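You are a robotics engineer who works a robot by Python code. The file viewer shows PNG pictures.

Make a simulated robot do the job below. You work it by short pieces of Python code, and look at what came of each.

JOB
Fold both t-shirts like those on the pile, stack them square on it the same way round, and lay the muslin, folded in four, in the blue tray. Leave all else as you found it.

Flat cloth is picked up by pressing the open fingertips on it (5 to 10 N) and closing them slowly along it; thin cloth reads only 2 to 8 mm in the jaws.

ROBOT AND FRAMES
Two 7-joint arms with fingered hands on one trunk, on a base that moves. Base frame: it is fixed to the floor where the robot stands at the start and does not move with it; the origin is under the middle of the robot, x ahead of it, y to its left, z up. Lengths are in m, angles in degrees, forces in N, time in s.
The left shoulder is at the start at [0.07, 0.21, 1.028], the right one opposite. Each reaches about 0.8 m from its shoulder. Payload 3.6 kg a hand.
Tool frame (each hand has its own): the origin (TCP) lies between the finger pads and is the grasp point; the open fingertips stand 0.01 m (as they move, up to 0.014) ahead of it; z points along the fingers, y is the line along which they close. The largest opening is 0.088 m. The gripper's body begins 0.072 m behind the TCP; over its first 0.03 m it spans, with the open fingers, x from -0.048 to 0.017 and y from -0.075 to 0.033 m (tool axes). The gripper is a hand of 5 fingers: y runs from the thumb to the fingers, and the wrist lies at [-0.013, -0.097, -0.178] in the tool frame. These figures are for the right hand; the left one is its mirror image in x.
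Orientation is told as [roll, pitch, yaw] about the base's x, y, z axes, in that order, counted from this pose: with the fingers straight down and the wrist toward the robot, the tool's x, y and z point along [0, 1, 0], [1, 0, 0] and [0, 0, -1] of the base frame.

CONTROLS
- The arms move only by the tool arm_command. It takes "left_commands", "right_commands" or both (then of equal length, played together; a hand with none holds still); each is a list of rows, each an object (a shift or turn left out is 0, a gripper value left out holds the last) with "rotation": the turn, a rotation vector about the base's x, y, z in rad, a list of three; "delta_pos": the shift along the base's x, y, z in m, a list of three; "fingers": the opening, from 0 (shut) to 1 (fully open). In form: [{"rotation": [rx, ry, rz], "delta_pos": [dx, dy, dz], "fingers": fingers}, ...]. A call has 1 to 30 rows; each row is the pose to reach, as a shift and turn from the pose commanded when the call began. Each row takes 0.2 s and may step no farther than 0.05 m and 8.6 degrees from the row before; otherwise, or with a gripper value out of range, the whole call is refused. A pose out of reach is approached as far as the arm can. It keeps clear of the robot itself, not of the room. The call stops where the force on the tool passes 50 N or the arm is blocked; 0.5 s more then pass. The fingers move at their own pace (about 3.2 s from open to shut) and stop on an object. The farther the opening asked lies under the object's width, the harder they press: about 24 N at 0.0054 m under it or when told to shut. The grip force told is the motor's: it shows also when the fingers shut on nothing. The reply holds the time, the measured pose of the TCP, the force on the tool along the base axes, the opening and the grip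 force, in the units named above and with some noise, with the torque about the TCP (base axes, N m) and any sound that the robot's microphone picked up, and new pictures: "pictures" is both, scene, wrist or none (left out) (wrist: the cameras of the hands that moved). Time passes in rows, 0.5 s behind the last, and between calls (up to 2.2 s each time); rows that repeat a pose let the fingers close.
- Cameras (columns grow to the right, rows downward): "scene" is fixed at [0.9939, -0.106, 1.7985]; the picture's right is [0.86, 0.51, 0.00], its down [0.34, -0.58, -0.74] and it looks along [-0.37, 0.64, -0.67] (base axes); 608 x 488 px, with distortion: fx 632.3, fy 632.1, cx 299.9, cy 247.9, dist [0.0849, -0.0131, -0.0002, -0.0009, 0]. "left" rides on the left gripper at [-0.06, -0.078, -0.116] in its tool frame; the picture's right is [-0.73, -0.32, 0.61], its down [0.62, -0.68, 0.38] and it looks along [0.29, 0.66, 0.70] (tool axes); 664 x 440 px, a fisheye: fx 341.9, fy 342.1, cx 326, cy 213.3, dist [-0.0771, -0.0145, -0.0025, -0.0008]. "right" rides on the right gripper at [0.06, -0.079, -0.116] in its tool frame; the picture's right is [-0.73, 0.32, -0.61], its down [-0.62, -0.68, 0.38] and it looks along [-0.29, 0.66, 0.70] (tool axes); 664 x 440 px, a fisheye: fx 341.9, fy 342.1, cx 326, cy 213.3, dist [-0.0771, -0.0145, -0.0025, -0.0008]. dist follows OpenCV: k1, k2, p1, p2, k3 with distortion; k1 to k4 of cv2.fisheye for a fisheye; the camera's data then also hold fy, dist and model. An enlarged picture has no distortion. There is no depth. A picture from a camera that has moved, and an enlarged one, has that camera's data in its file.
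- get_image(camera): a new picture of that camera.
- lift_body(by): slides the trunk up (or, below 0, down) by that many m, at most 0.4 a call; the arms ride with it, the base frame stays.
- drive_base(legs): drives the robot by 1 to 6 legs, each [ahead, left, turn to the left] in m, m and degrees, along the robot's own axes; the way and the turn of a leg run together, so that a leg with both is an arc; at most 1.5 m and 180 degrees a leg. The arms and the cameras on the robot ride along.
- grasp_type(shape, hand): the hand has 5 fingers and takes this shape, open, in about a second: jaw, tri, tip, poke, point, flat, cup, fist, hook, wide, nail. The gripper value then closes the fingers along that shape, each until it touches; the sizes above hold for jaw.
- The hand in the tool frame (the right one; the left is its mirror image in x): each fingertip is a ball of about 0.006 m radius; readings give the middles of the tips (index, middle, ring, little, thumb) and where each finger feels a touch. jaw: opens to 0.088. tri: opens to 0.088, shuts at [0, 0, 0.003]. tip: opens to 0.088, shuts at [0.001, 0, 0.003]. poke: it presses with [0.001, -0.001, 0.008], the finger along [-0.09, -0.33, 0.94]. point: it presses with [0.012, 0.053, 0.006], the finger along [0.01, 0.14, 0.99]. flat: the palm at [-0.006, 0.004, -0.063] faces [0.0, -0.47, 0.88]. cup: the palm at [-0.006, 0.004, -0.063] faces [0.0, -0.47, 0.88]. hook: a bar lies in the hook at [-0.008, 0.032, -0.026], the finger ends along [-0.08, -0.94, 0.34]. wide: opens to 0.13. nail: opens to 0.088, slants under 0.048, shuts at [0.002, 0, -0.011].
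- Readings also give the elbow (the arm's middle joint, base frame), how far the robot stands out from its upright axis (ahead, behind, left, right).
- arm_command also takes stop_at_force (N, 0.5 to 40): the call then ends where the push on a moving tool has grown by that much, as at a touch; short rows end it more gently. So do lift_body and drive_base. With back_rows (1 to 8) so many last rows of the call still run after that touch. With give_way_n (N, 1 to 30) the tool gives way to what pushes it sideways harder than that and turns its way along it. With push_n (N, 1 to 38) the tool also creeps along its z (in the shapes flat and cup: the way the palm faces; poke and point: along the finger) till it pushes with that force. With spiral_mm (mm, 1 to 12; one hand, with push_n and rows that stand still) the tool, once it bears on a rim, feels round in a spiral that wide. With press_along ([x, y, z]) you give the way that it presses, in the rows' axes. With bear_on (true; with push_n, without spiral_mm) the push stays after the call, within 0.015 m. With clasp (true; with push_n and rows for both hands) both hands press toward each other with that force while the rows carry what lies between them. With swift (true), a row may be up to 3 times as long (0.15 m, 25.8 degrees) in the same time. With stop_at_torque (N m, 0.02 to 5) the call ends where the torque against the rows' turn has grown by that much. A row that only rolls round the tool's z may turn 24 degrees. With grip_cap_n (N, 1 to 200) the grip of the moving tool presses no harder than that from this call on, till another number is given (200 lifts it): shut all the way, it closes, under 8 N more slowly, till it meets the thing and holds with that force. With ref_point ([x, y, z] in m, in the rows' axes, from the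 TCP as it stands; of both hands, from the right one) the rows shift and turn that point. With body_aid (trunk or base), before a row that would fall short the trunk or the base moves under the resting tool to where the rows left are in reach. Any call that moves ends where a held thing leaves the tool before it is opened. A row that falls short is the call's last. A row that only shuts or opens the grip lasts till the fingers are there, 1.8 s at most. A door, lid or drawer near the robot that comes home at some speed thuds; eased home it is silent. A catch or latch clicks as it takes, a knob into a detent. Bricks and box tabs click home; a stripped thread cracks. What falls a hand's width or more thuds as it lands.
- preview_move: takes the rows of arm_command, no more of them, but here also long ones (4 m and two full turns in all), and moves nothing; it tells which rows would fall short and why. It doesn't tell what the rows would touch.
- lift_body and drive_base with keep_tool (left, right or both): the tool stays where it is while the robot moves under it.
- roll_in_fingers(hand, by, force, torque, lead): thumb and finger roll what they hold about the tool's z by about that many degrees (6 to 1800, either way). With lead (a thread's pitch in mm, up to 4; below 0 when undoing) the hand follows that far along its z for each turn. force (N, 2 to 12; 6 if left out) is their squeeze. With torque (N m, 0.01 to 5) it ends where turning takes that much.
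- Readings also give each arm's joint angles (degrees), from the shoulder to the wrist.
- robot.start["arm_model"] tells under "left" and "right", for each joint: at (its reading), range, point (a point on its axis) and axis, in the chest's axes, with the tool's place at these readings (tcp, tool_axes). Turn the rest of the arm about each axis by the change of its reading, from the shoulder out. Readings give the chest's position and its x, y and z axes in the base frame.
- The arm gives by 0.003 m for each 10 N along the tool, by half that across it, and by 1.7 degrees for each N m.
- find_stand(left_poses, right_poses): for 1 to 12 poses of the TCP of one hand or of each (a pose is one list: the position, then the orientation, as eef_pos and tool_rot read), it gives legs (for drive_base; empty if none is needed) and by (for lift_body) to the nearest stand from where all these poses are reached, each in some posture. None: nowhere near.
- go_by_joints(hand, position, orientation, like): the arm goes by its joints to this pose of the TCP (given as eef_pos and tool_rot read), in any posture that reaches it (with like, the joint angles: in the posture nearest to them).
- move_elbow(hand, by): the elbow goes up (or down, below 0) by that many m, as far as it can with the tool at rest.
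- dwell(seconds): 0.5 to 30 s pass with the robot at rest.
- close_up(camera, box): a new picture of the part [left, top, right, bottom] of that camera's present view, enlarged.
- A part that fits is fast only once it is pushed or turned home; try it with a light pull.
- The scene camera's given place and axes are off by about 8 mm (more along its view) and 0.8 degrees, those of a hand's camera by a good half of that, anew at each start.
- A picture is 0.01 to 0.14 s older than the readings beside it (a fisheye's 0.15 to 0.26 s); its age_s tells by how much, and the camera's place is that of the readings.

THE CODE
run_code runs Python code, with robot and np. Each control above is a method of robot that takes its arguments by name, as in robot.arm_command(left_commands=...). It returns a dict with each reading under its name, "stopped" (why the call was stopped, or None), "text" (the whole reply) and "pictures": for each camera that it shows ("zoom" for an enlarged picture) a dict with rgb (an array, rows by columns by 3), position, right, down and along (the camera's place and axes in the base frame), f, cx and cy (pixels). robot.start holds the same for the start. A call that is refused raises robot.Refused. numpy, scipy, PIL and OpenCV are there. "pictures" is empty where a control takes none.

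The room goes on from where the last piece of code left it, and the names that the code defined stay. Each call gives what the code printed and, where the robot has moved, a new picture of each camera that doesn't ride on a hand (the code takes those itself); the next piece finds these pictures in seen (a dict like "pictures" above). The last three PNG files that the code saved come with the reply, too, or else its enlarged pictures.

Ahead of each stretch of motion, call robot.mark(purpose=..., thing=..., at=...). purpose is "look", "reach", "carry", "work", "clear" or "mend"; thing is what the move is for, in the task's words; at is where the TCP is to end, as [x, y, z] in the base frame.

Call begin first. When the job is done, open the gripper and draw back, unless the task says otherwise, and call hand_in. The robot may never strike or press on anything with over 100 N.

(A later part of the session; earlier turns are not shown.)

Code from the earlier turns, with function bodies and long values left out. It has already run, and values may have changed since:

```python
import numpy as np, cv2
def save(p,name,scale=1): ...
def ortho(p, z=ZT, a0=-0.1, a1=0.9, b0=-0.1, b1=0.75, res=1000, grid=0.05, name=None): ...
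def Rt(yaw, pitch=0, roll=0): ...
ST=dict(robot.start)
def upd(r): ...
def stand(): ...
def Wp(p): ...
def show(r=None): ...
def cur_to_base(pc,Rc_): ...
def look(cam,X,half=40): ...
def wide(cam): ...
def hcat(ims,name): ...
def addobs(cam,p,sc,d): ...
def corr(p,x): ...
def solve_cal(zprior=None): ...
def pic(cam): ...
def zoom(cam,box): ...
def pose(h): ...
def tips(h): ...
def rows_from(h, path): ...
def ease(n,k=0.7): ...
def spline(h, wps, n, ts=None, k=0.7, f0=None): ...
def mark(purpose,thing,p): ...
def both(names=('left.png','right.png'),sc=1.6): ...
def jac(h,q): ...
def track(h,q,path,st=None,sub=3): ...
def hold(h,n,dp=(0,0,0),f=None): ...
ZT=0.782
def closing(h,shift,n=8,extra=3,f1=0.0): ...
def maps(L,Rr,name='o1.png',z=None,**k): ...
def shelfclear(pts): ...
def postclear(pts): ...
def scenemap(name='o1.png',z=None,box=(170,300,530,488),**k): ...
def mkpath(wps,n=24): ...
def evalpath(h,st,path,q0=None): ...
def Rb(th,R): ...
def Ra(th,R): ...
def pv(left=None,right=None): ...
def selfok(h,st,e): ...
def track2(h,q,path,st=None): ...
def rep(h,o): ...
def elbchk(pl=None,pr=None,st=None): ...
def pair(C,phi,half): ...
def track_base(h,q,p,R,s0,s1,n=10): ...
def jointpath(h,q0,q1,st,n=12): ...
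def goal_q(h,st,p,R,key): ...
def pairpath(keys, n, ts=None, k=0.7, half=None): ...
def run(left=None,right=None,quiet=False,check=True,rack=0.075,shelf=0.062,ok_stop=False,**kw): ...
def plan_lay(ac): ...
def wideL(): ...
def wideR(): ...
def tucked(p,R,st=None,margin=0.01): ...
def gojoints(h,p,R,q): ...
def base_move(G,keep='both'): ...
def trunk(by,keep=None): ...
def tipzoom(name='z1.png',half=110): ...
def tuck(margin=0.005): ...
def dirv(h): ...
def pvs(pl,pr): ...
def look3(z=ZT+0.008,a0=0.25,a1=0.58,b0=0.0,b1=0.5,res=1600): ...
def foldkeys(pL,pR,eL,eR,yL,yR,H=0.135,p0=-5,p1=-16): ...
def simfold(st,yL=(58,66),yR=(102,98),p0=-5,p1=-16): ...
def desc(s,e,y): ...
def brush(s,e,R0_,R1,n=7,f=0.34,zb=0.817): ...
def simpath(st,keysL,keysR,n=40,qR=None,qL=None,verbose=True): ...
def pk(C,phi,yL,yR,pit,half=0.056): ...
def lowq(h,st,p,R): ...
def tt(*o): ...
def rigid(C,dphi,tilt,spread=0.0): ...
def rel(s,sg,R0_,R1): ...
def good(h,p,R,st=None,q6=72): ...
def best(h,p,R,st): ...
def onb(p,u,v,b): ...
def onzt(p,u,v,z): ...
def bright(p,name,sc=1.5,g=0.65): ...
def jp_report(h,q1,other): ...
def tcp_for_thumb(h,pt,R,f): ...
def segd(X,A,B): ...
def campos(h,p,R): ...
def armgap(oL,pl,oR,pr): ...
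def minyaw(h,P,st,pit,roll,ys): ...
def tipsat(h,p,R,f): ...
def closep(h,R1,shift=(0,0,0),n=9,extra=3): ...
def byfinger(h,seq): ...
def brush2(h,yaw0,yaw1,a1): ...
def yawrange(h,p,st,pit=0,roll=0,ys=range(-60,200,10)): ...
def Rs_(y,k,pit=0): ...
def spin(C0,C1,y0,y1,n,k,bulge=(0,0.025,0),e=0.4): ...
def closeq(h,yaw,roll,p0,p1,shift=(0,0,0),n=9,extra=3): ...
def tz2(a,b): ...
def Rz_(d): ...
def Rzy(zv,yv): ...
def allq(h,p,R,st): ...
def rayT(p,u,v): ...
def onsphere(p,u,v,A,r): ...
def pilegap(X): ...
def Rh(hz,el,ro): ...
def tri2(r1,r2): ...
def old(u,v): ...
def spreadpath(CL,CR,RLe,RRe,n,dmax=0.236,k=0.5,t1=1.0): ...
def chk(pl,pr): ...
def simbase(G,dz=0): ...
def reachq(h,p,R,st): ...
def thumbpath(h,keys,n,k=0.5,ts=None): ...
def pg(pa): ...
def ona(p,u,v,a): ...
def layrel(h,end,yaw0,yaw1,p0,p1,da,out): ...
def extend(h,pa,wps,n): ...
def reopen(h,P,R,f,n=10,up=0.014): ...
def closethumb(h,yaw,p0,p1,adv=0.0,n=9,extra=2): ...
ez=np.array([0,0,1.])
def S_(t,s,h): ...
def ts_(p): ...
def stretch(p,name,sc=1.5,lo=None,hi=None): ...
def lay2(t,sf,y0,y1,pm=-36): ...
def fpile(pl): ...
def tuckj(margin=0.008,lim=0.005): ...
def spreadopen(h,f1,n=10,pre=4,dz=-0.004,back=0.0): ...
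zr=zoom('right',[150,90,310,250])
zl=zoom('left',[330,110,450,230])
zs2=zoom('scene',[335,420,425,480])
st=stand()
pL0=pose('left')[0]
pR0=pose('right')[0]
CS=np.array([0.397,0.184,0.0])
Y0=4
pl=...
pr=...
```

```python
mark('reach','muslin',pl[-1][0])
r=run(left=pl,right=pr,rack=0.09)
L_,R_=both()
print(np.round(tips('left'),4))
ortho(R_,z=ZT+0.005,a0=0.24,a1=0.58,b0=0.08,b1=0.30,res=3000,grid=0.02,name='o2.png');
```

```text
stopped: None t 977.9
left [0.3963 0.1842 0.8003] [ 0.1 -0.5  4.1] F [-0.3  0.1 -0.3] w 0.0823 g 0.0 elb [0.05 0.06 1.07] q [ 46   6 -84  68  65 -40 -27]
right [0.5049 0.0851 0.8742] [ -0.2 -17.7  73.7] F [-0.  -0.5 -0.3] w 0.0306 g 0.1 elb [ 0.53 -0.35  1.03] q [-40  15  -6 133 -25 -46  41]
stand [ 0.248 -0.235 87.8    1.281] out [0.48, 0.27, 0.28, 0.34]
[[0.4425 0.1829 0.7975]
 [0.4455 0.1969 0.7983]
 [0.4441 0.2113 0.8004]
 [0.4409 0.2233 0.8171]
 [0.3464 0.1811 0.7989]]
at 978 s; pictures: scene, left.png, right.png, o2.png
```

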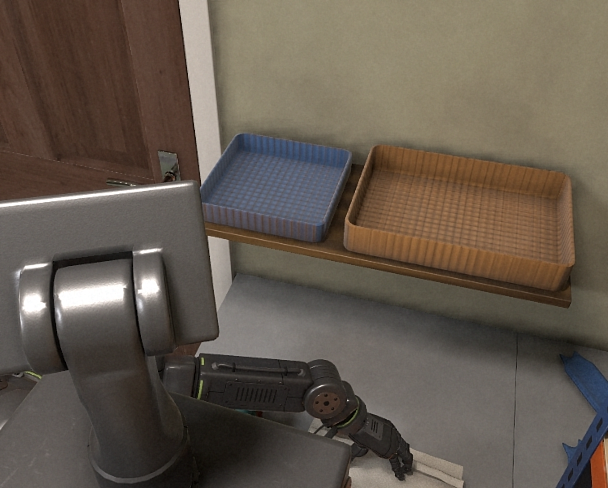

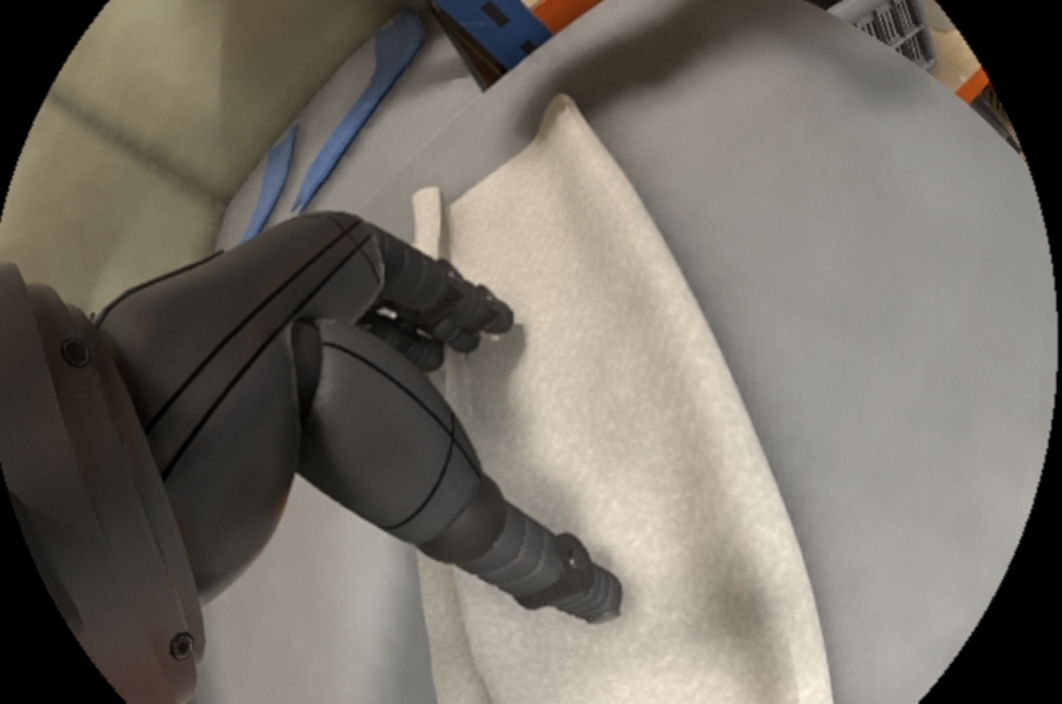

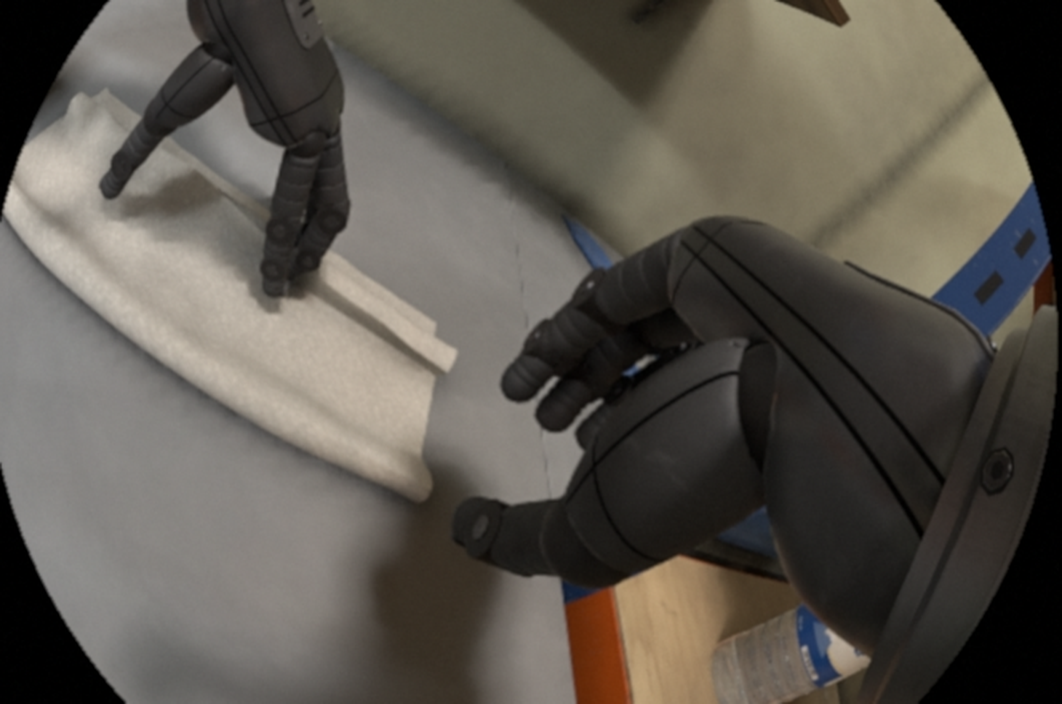

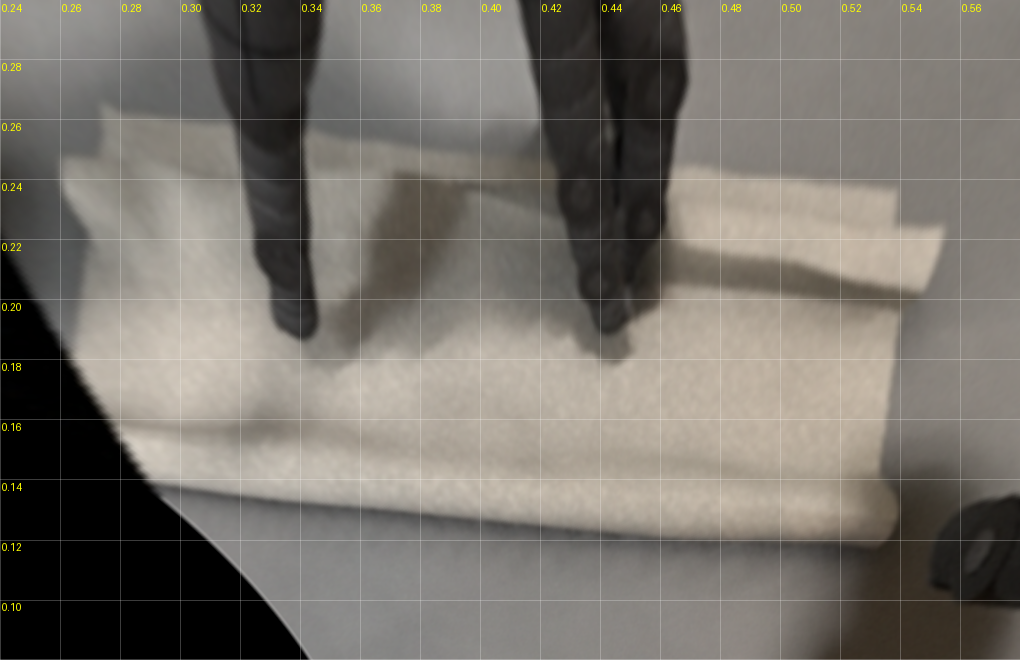

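```python
zs=zoom('scene',[420,448,480,488]); bright(zs,'z3.png',1.4,0.9)
zr=zoom('right',[235,180,305,250]); bright(zr,'z2.png',1.2,0.9)
zr2=zoom('right',[20,40,100,110]); bright(zr2,'z1.png',1.2,0.9)
```

```text
at 978 s; pictures: z3.png, z2.png, z1.png
```

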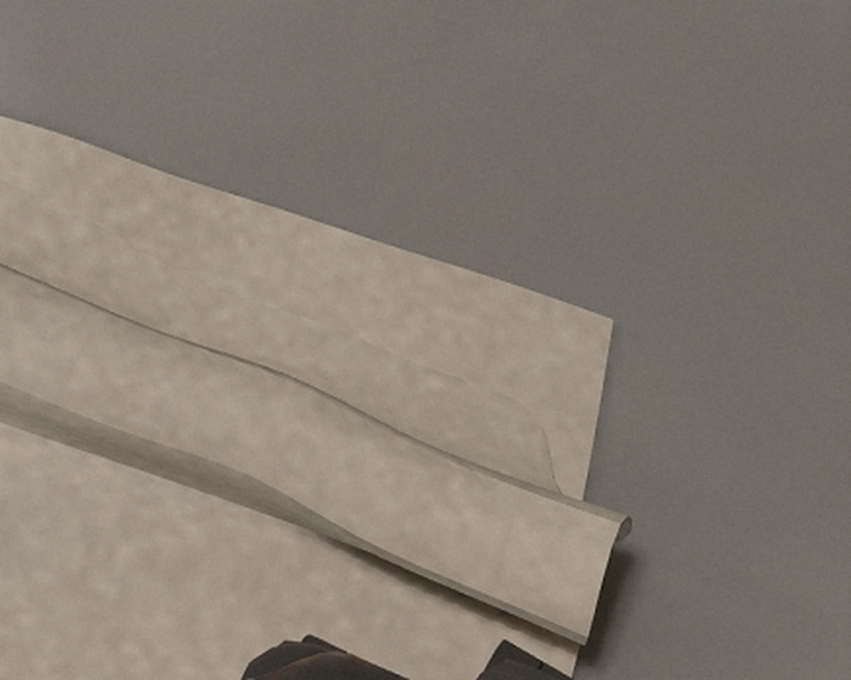

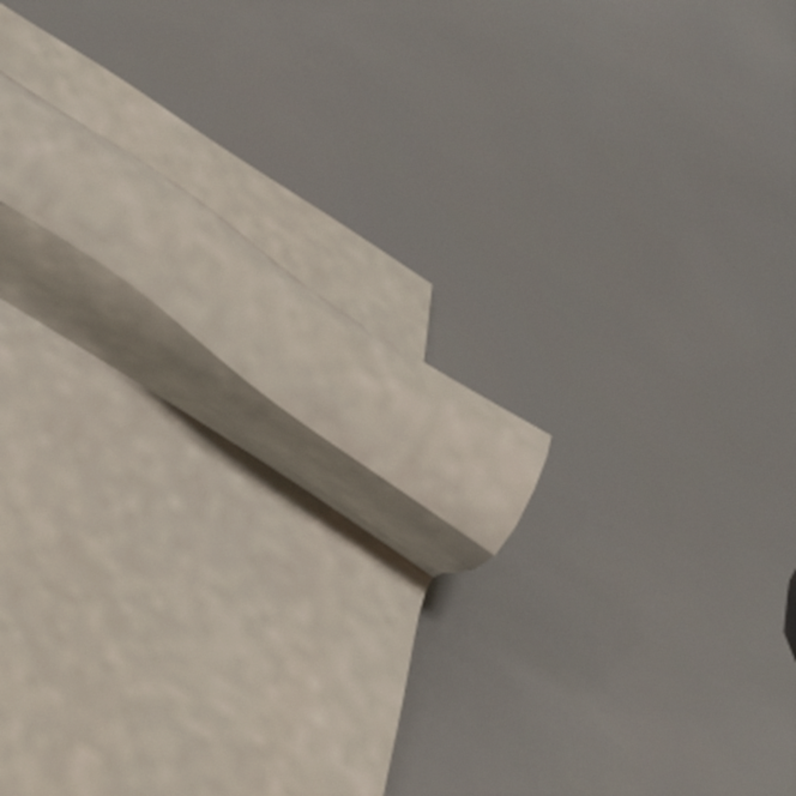

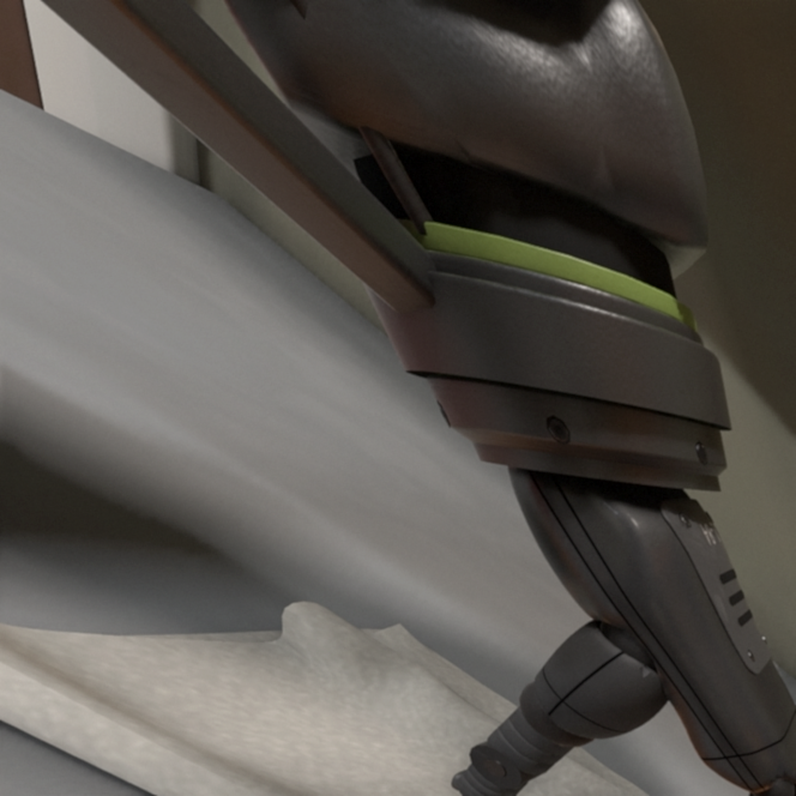

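```python
def spinpath(z):
    out=[]
    for t in ease(20,0.6):
        out.append((np.array([0.3965+(0.369-0.3965)*t,0.184+0.006*t,z]),Rt(4+80.3*t,-0.9),None))
    return out
pl=spinpath(0.791); chk(pl,hold('right',20))
mark('work','muslin',pl[-1][0])
r=run(left=[(np.array([0.3965,0.184,z]),Rt(4,-0.9),None) for z in (0.798,0.795,0.793,0.792,0.792,0.792)],push_n=8,press_along=[0,0,-1],check=False)
print(np.round(tips('left'),4),ST['left_wrist_torque'])
```

```text
every row is in reach
  left shelf 0.197 rack 0.269 q6 -71 q4 67..80 flags [] end [ 23  -1 -68  77 -14 -71  68] [ 0.08 -0.03  1.  ]
  right shelf 0.367 rack 0.105 q6 -46 q4 133..133 flags [] end [-40  15  -6 133 -25 -46  41] [ 0.53 -0.35  1.03]
armgap [0.09  0.119 0.162 0.11 ]
stopped: None t 979.7
left [0.3978 0.1841 0.7896] [ 0.3 -1.2  3.6] F [-0.9 -0.4  9.5] w 0.0843 g 0.0 elb [0.05 0.06 1.07] q [ 45   5 -84  65  67 -39 -31]
right [0.5045 0.0844 0.8745] [ -0.2 -17.7  73.7] F [-0.1 -0.7 -0.9] w 0.0306 g 0.0 elb [ 0.53 -0.35  1.03] q [-40  15  -6 133 -25 -46  41]
stand [ 0.248 -0.235 87.8    1.281] out [0.48, 0.27, 0.28, 0.34]
[[0.4474 0.1824 0.7879]
 [0.4472 0.1963 0.7882]
 [0.4467 0.2095 0.7906]
 [0.4425 0.2227 0.8071]
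 [0.3462 0.1808 0.7875]] [0.05, -0.08, -0.02]
at 980 s; pictures: scene
```

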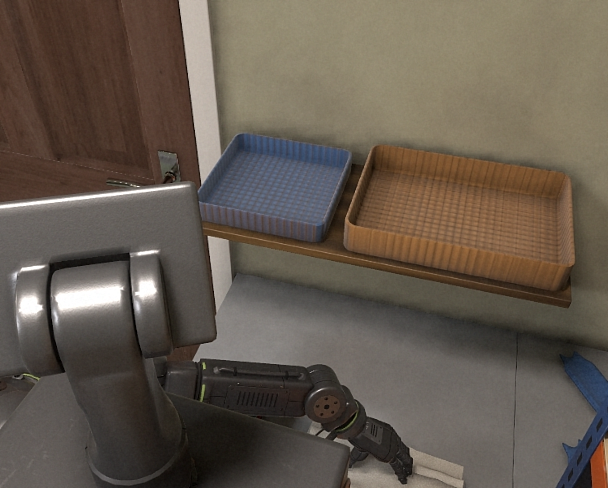

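```python
pl=spinpath(0.7898)
r=run(left=pl[:8],push_n=8,press_along=[0,0,-1],check=False)
print(np.round(tips('left'),4),ST['left_wrist_torque'])
R_=pic('right'); save(R_,'right.png',1.6)
```

```text
stopped: None t 982.0
left [0.3865 0.1858 0.7897] [-0.1 -1.1 33.8] F [ 1.2 -0.1  7.3] w 0.0755 g 0.0 elb [0.04 0.02 1.03] q [ 34   8 -75  77  25 -45  17]
right [0.5048 0.0845 0.8745] [ -0.2 -17.7  73.7] F [-0.1 -0.7 -0.7] w 0.0306 g 0.0 elb [ 0.53 -0.35  1.03] q [-40  15  -6 133 -25 -46  41]
stand [ 0.248 -0.235 87.8    1.281] out [0.5, 0.27, 0.29, 0.34]
[[0.4302 0.209  0.789 ]
 [0.423  0.2212 0.7881]
 [0.4153 0.2337 0.7907]
 [0.4057 0.2418 0.8068]
 [0.3487 0.1591 0.7875]] [0.24, -0.15, -0.11]
at 982 s; pictures: scene, right.png
```

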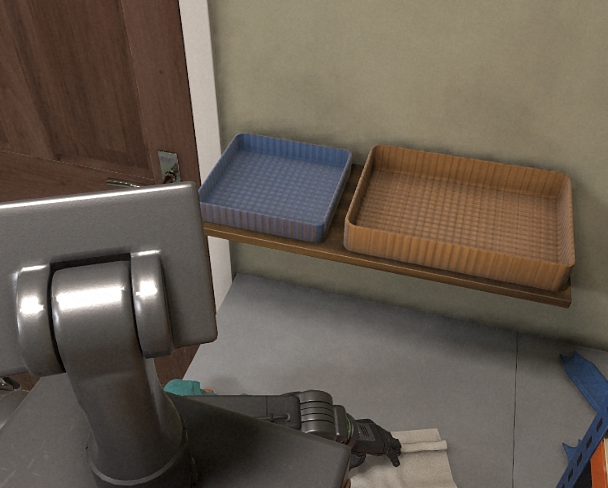

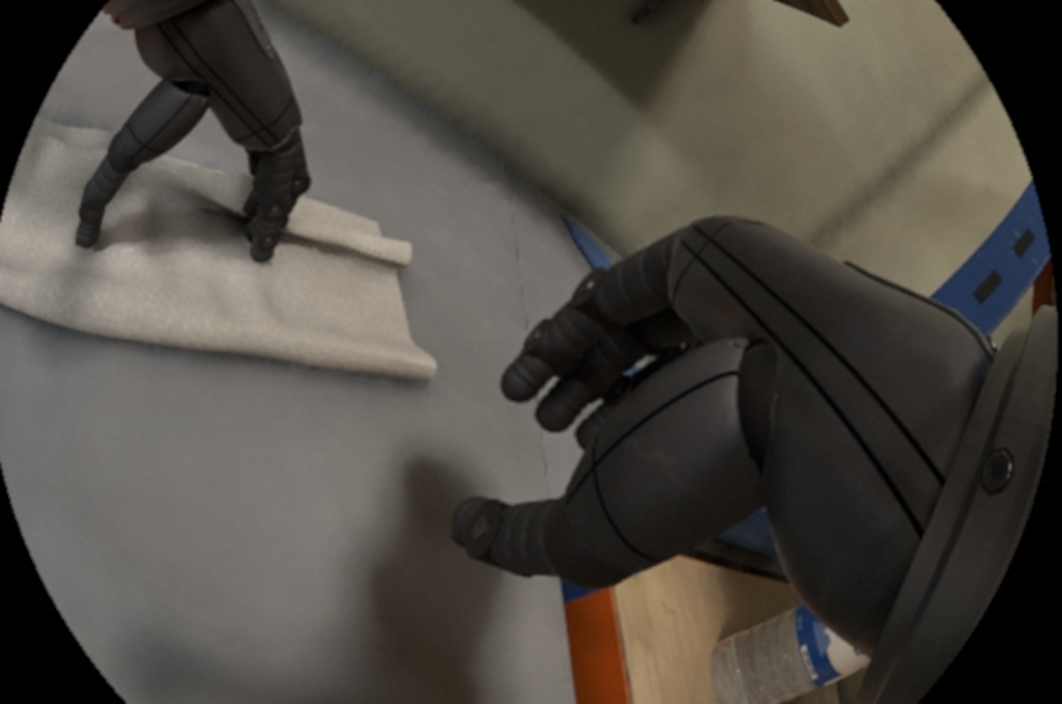

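```python
pl2=[(p,Rt(4+80.3*t,-1.3),None) for (p,_,_),t in zip(pl,ease(20,0.6))][8:]
r=run(left=pl2,push_n=8,press_along=[0,0,-1],check=False)
print(np.round(tips('left'),4),ST['left_wrist_torque'])
L_,R_=both()
ortho(R_,z=ZT+0.005,a0=0.22,a1=0.52,b0=0.02,b1=0.38,res=2600,grid=0.02,name='o2.png');
```

```text
stopped: None t 987.1
left [0.369  0.1902 0.7898] [-0.5 -1.  84.2] F [0.4 0.9 6.9] w 0.0762 g 0.0 elb [ 0.09 -0.05  1.  ] q [ 18  -4 -60  77 -19 -69  62]
right [0.5049 0.0844 0.8745] [ -0.2 -17.7  73.7] F [-0.1 -0.7 -0.8] w 0.0306 g 0.1 elb [ 0.53 -0.35  1.03] q [-40  15  -6 133 -25 -46  41]
stand [ 0.248 -0.235 87.8    1.281] out [0.5, 0.27, 0.27, 0.34]
[[0.379  0.2387 0.789 ]
 [0.365  0.2409 0.7881]
 [0.3504 0.2429 0.7906]
 [0.338  0.2407 0.8066]
 [0.3652 0.1433 0.7879]] [0.14, 0.07, -0.08]
at 988 s; pictures: scene, left.png, right.png, o2.png
```

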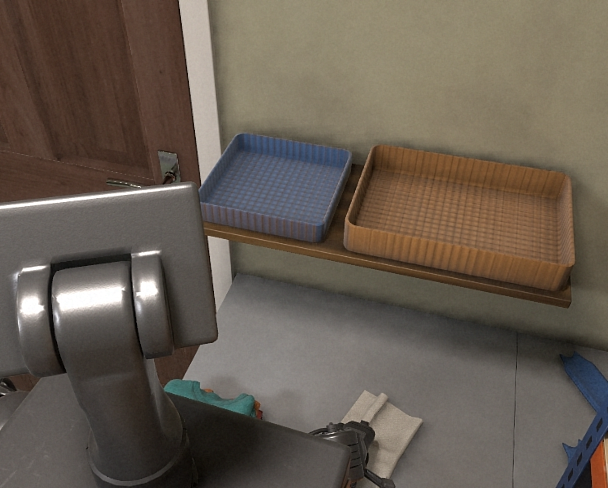

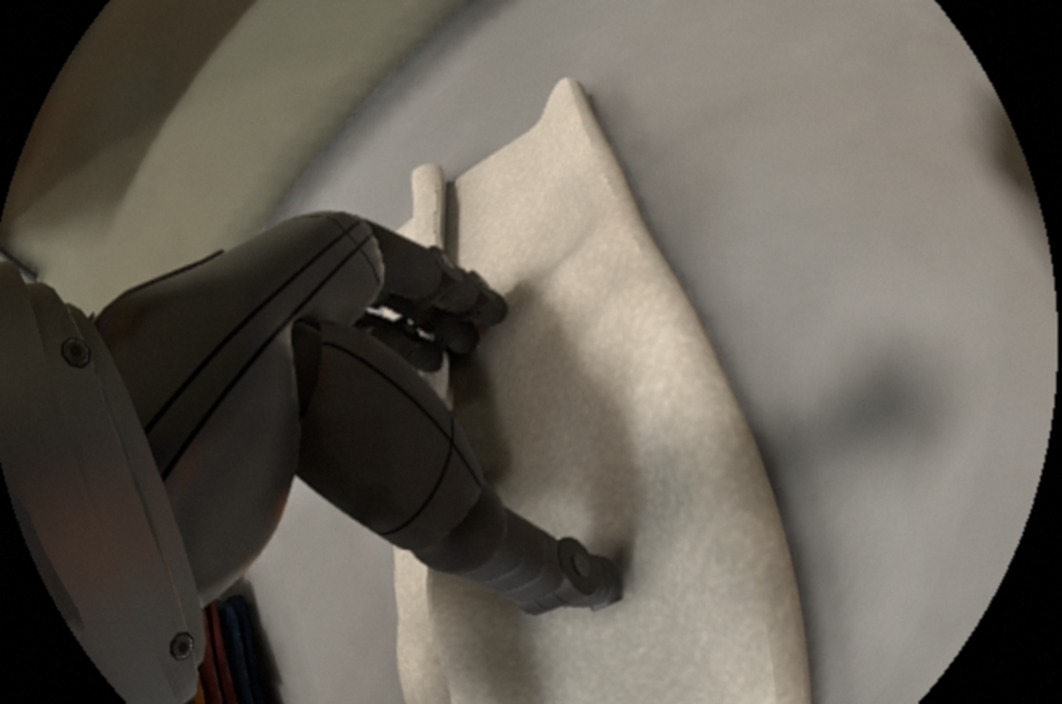

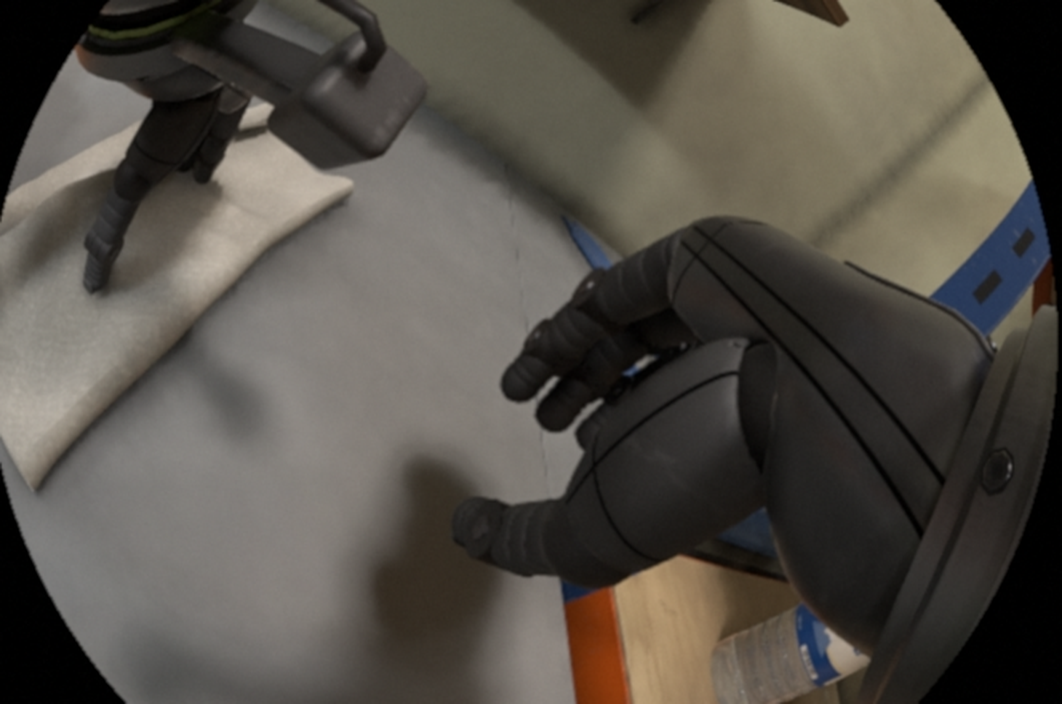

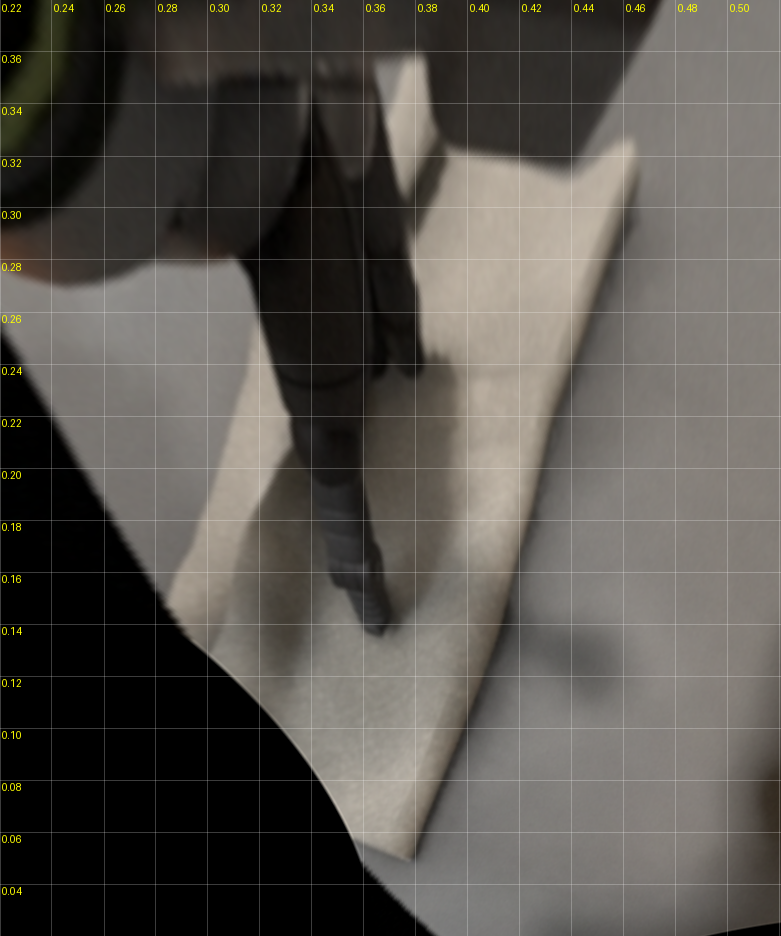

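```python
p,R=pose('left')
pl=[(p+np.array([0.021,0,0])*t,Rt(84.2+1.5*t,-1.3),None) for t in ease(5,0.8)]
chk(pl,hold('right',5))
r=run(left=pl,push_n=8,press_along=[0,0,-1],check=False)
p,R=pose('left')
pl=spline('left',[(p+np.array([-0.002,-0.003,0.025]),Rt(82,-1),1.0),(np.array([0.335,0.135,0.845]),Rt(62,0),0.65),(np.array([0.297,0.088,0.828]),Rt(48,0),0.40)],14,ts=[0.22,0.62,1.0])
chk(pl,hold('right',14)); print(pg(pl),fpile(pl))
mark('reach','muslin',pl[-1][0])
r=run(left=pl)
L_,R_=both()
ortho(L_,z=ZT+0.004,a0=0.24,a1=0.54,b0=0.02,b1=0.38,res=2600,grid=0.02,name='o2.png');
```

```text
every row is in reach
  left shelf 0.273 rack 0.246 q6 -72 q4 72..76 flags [] end [ 29  -4 -75  72 -11 -72  76] [ 0.1  -0.01  1.02]
  right shelf 0.368 rack 0.105 q6 -46 q4 133..133 flags [] end [-40  15  -5 133 -25 -46  41] [ 0.53 -0.35  1.03]
armgap [0.069 0.106 0.141 0.122]
stopped: None t 991.6
left [0.3887 0.1901 0.7895] [ 0.4 -1.2 85.7] F [-2.   0.1  7.3] w 0.0755 g 0.2 elb [ 0.11 -0.04  1.01] q [ 22  -7 -65  72 -18 -71  68]
right [0.5046 0.0845 0.8745] [ -0.2 -17.7  73.7] F [-0.  -0.5 -0.7] w 0.0306 g 0.2 elb [ 0.53 -0.35  1.03] q [-40  15  -6 133 -25 -46  41]
stand [ 0.248 -0.235 87.8    1.28 ] out [0.5, 0.27, 0.27, 0.34]
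every row is in reach
  left shelf 0.256 rack 0.248 q6 -75 q4 73..114 flags [] end [ 28  27 -83 114   4 -64  50] [-0.07 -0.01  1.03]
  right shelf 0.368 rack 0.105 q6 -46 q4 134..134 flags [] end [-40  15  -5 134 -25 -46  41] [ 0.53 -0.35  1.03]
armgap [0.071 0.107 0.142 0.072]
0.032742624065678856 0.125
stopped: None t 995.3
left [0.2971 0.0879 0.8254] [-0.3  0.1 48.5] F [ 0.2  0.6 -0.2] w 0.0348 g 0.0 elb [-0.06 -0.03  1.02] q [ 26  27 -80 113   4 -64  48]
right [0.5046 0.085  0.8744] [ -0.2 -17.7  73.7] F [-0.1 -1.4 -0.2] w 0.0306 g 0.0 elb [ 0.53 -0.35  1.03] q [-40  15  -6 133 -25 -46  41]
stand [ 0.248 -0.235 87.8    1.281] out [0.39, 0.27, 0.38, 0.34]
at 995 s; pictures: scene, left.png, right.png, o2.png
```

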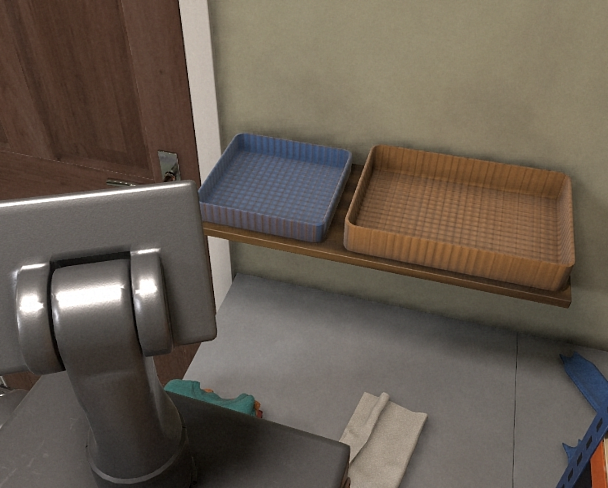

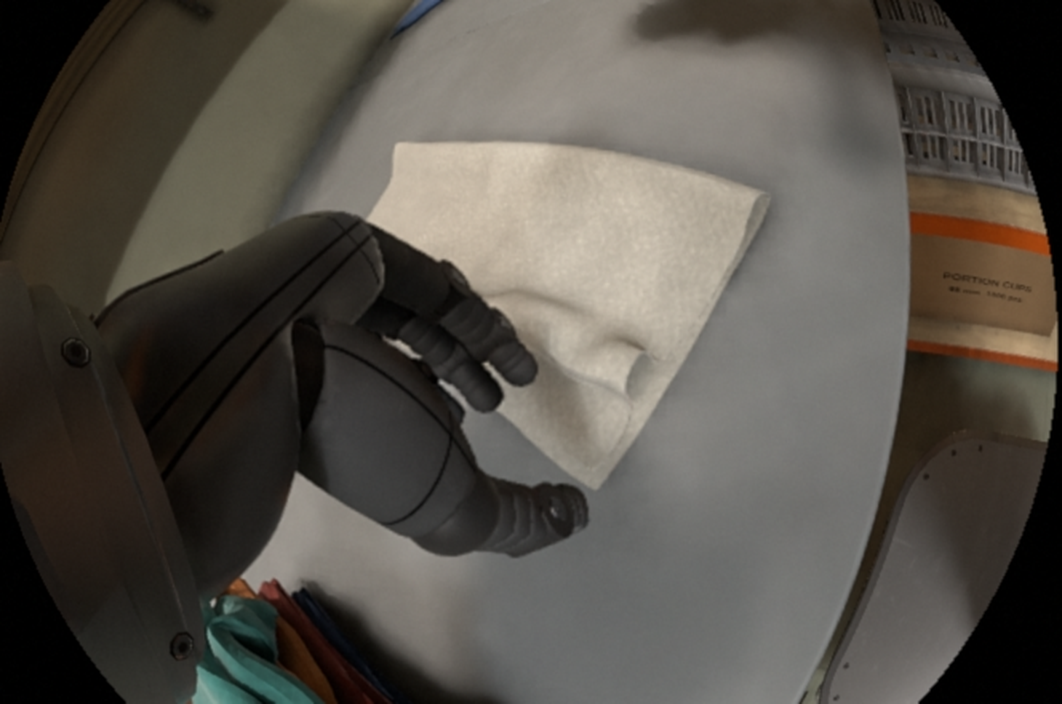

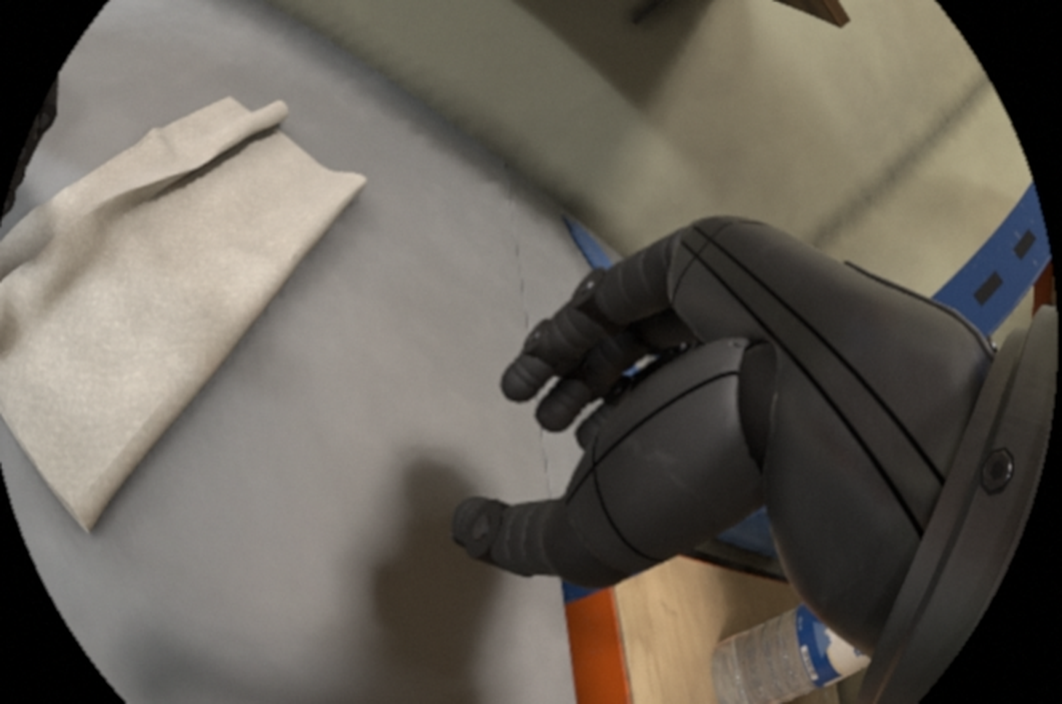

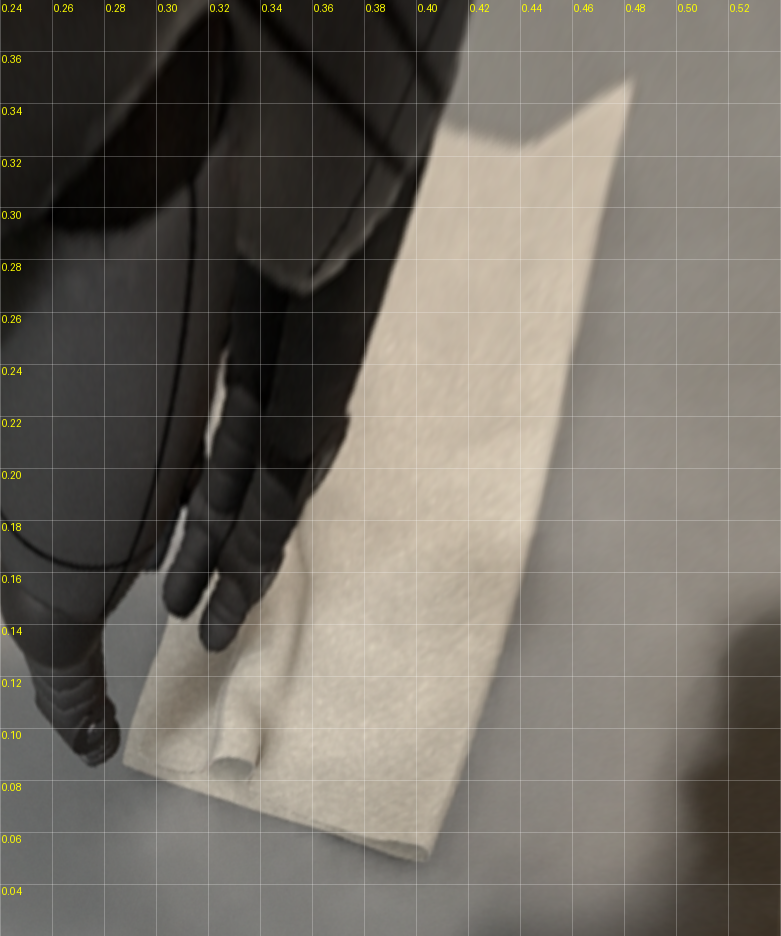

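```python
zl=zoom('left',[330,200,430,320]); bright(zl,'z1.png',1.2,0.8)
zs=zoom('scene',[335,380,440,470]); ortho(zs,z=ZT+0.003,a0=0.32,a1=0.52,b0=0.2,b1=0.38,res=4000,grid=0.02,name='o1.png')
TH=73.5; dd=np.array([np.cos(np.radians(TH)),np.sin(np.radians(TH)),0]); ww=np.array([dd[1],-dd[0],0]); E0=np.array([0.346,0.068,ZT])
def Q_(l,s,h): return E0+l*ww+s*dd+h*ez
def ls_(p): d=np.array(p)-E0; return np.round([d@ww,d@dd,d[2]],3)
YL,YR=TH-26,TH+26; F2=0.36
RL=Rt(YL,-2.5); RR=Rt(YR,-2.5)
PL=tcp_for_thumb('left',Q_(-0.049,-0.009,0.014),RL,F2); PR=tcp_for_thumb('right',Q_(0.058,-0.009,0.017),RR,F2)
print(PL,PR,np.linalg.norm(PL-PR)); print([ls_(x).tolist() for x in tipsat('left',PL,RL,F2)]); print([ls_(x).tolist() for x in tipsat('right',PR,RR,F2)])
pl=spline('left',[(PL+np.array([0,0,0.022]),Rt(YL,-1.5),F2),(PL,RL,F2)],14,ts=[0.6,1])
pr=spline('right',[(PR+np.array([0.02,0.002,0.04]),Rt(YR-5,-6),F2),(PR,RR,F2)],14,ts=[0.62,1])
chk(pl,pr); print(pg(pl))
```

```text
[0.31135959 0.08954557 0.7989647 ] [0.39541583 0.06464698 0.8019647 ] 0.0877176843827874
[[-0.025, 0.029, 0.016], [-0.038, 0.035, 0.015], [-0.05, 0.041, 0.018], [-0.049, -0.009, 0.015]]
[[0.034, 0.029, 0.019], [0.047, 0.035, 0.018], [0.059, 0.041, 0.021], [0.058, -0.009, 0.018]]
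every row is in reach
  left shelf 0.316 rack 0.365 q6 -64 q4 106..113 flags [] end [ 24  24 -82 106  -1 -57  49] [-0.05 -0.03  1.02]
  right shelf 0.367 rack 0.082 q6 -54 q4 123..134 flags [] end [-28  23 -24 123  -9 -52  26] [ 0.57 -0.29  1.01]
armgap [0.118 0.119 0.088 0.054]
0.031493180544602026
at 995 s; pictures: scene, z1.png, o1.png
```

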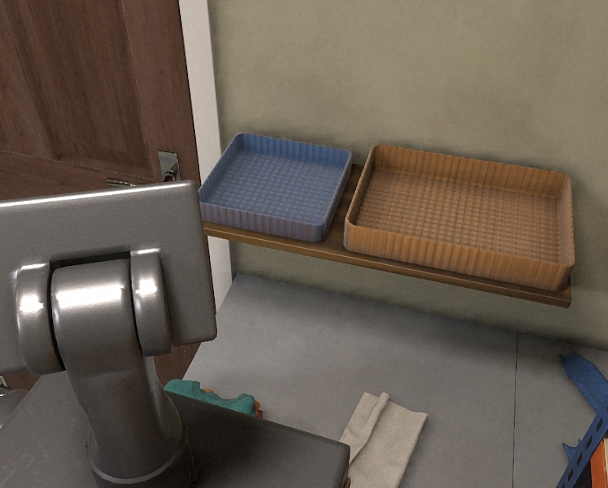

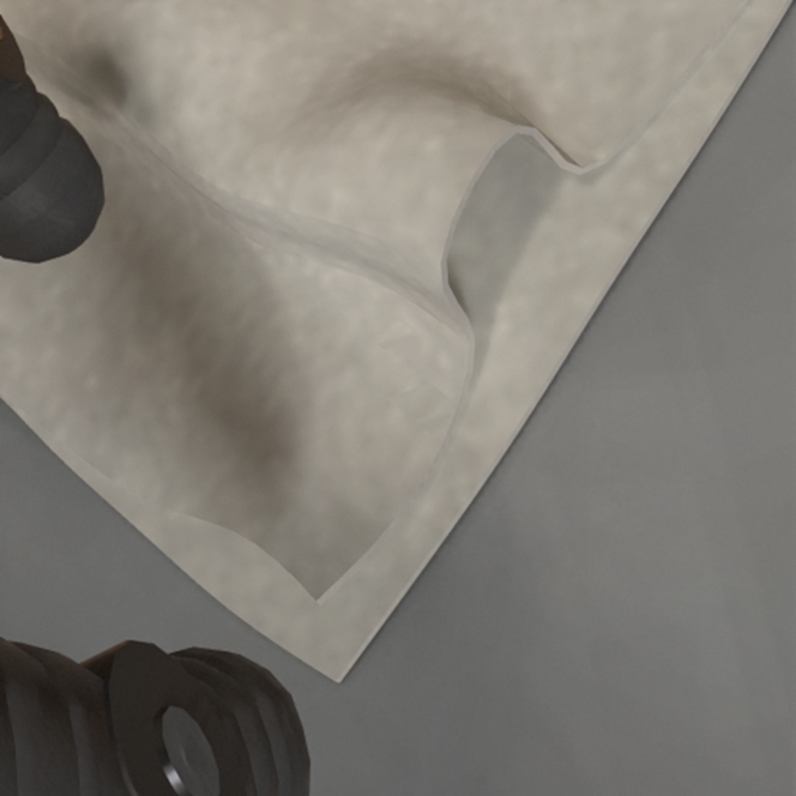

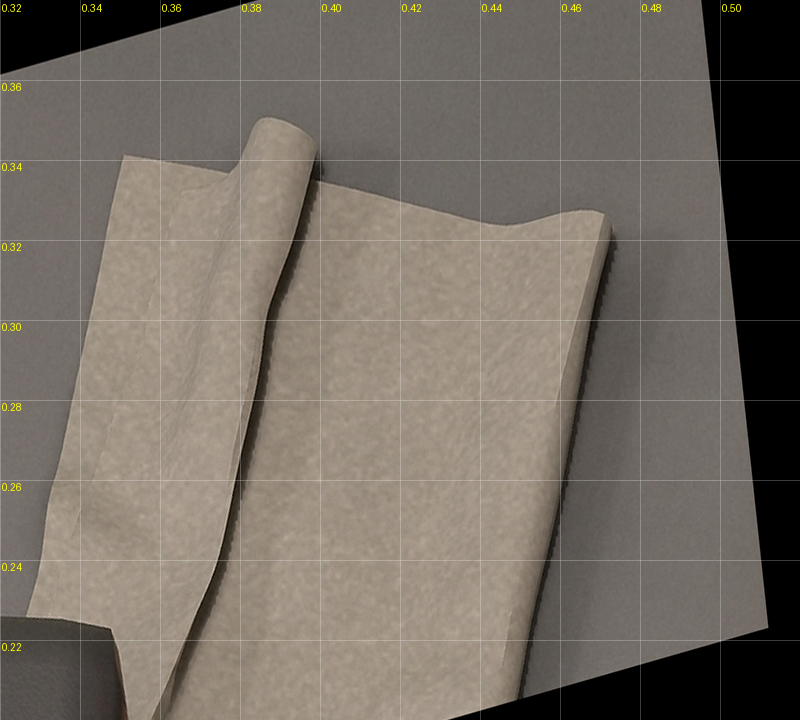

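```python
F2=0.34
PL=tcp_for_thumb('left',Q_(-0.053,-0.009,0.012),RL,F2)
print([ls_(x).tolist() for x in tipsat('left',PL,RL,F2)])
pl=spline('left',[(PL+np.array([-0.001,0,0.014]),Rt(YL,-1.8),F2),(PL,RL,F2)],6,ts=[0.5,1])
mark('reach','muslin',PL)
r=run(left=pl)
r=run(left=hold('left',5,(0,0,-0.005)),push_n=6,press_along=[0,0,-1],check=False)
print([ls_(x).tolist() for x in tips('left')],np.round(tips('left')[:,2],4),ST['left_wrist_torque'])
L_,R_=both()
```

```text
[[-0.03, 0.027, 0.014], [-0.042, 0.033, 0.013], [-0.055, 0.039, 0.016], [-0.053, -0.009, 0.013]]
stopped: None t 996.9
left [0.3067 0.0901 0.7967] [ 0.3 -2.3 47.4] F [-0.2  0.4  0. ] w 0.0313 g 0.1 elb [-0.06 -0.04  1.02] q [ 24  25 -81 107  -2 -57  48]
right [0.5046 0.085  0.8744] [ -0.2 -17.7  73.7] F [ 0.  -1.4 -0.4] w 0.0306 g 0.2 elb [ 0.53 -0.35  1.03] q [-40  15  -6 133 -25 -46  41]
stand [ 0.248 -0.235 87.8    1.281] out [0.39, 0.27, 0.37, 0.34]
stopped: None t 998.3
left [0.3068 0.0898 0.7915] [ 0.2 -2.1 47.4] F [-1.  -0.   7.2] w 0.0294 g 0.1 elb [-0.06 -0.04  1.02] q [ 23  24 -81 105  -2 -56  48]
right [0.5044 0.0844 0.8745] [ -0.2 -17.7  73.7] F [-0.1 -1.7 -0.7] w 0.0306 g 0.0 elb [ 0.53 -0.35  1.03] q [-40  15  -6 133 -25 -46  41]
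stand [ 0.248 -0.235 87.8    1.281] out [0.39, 0.27, 0.37, 0.34]
[[-0.03, 0.027, 0.007], [-0.043, 0.033, 0.007], [-0.055, 0.039, 0.01], [-0.066, 0.046, 0.021], [-0.053, -0.01, 0.006]] [0.7893 0.7895 0.7923 0.8027 0.7884] [-0.16, 0.05, -0.02]
at 998 s; pictures: scene, left.png, right.png
```

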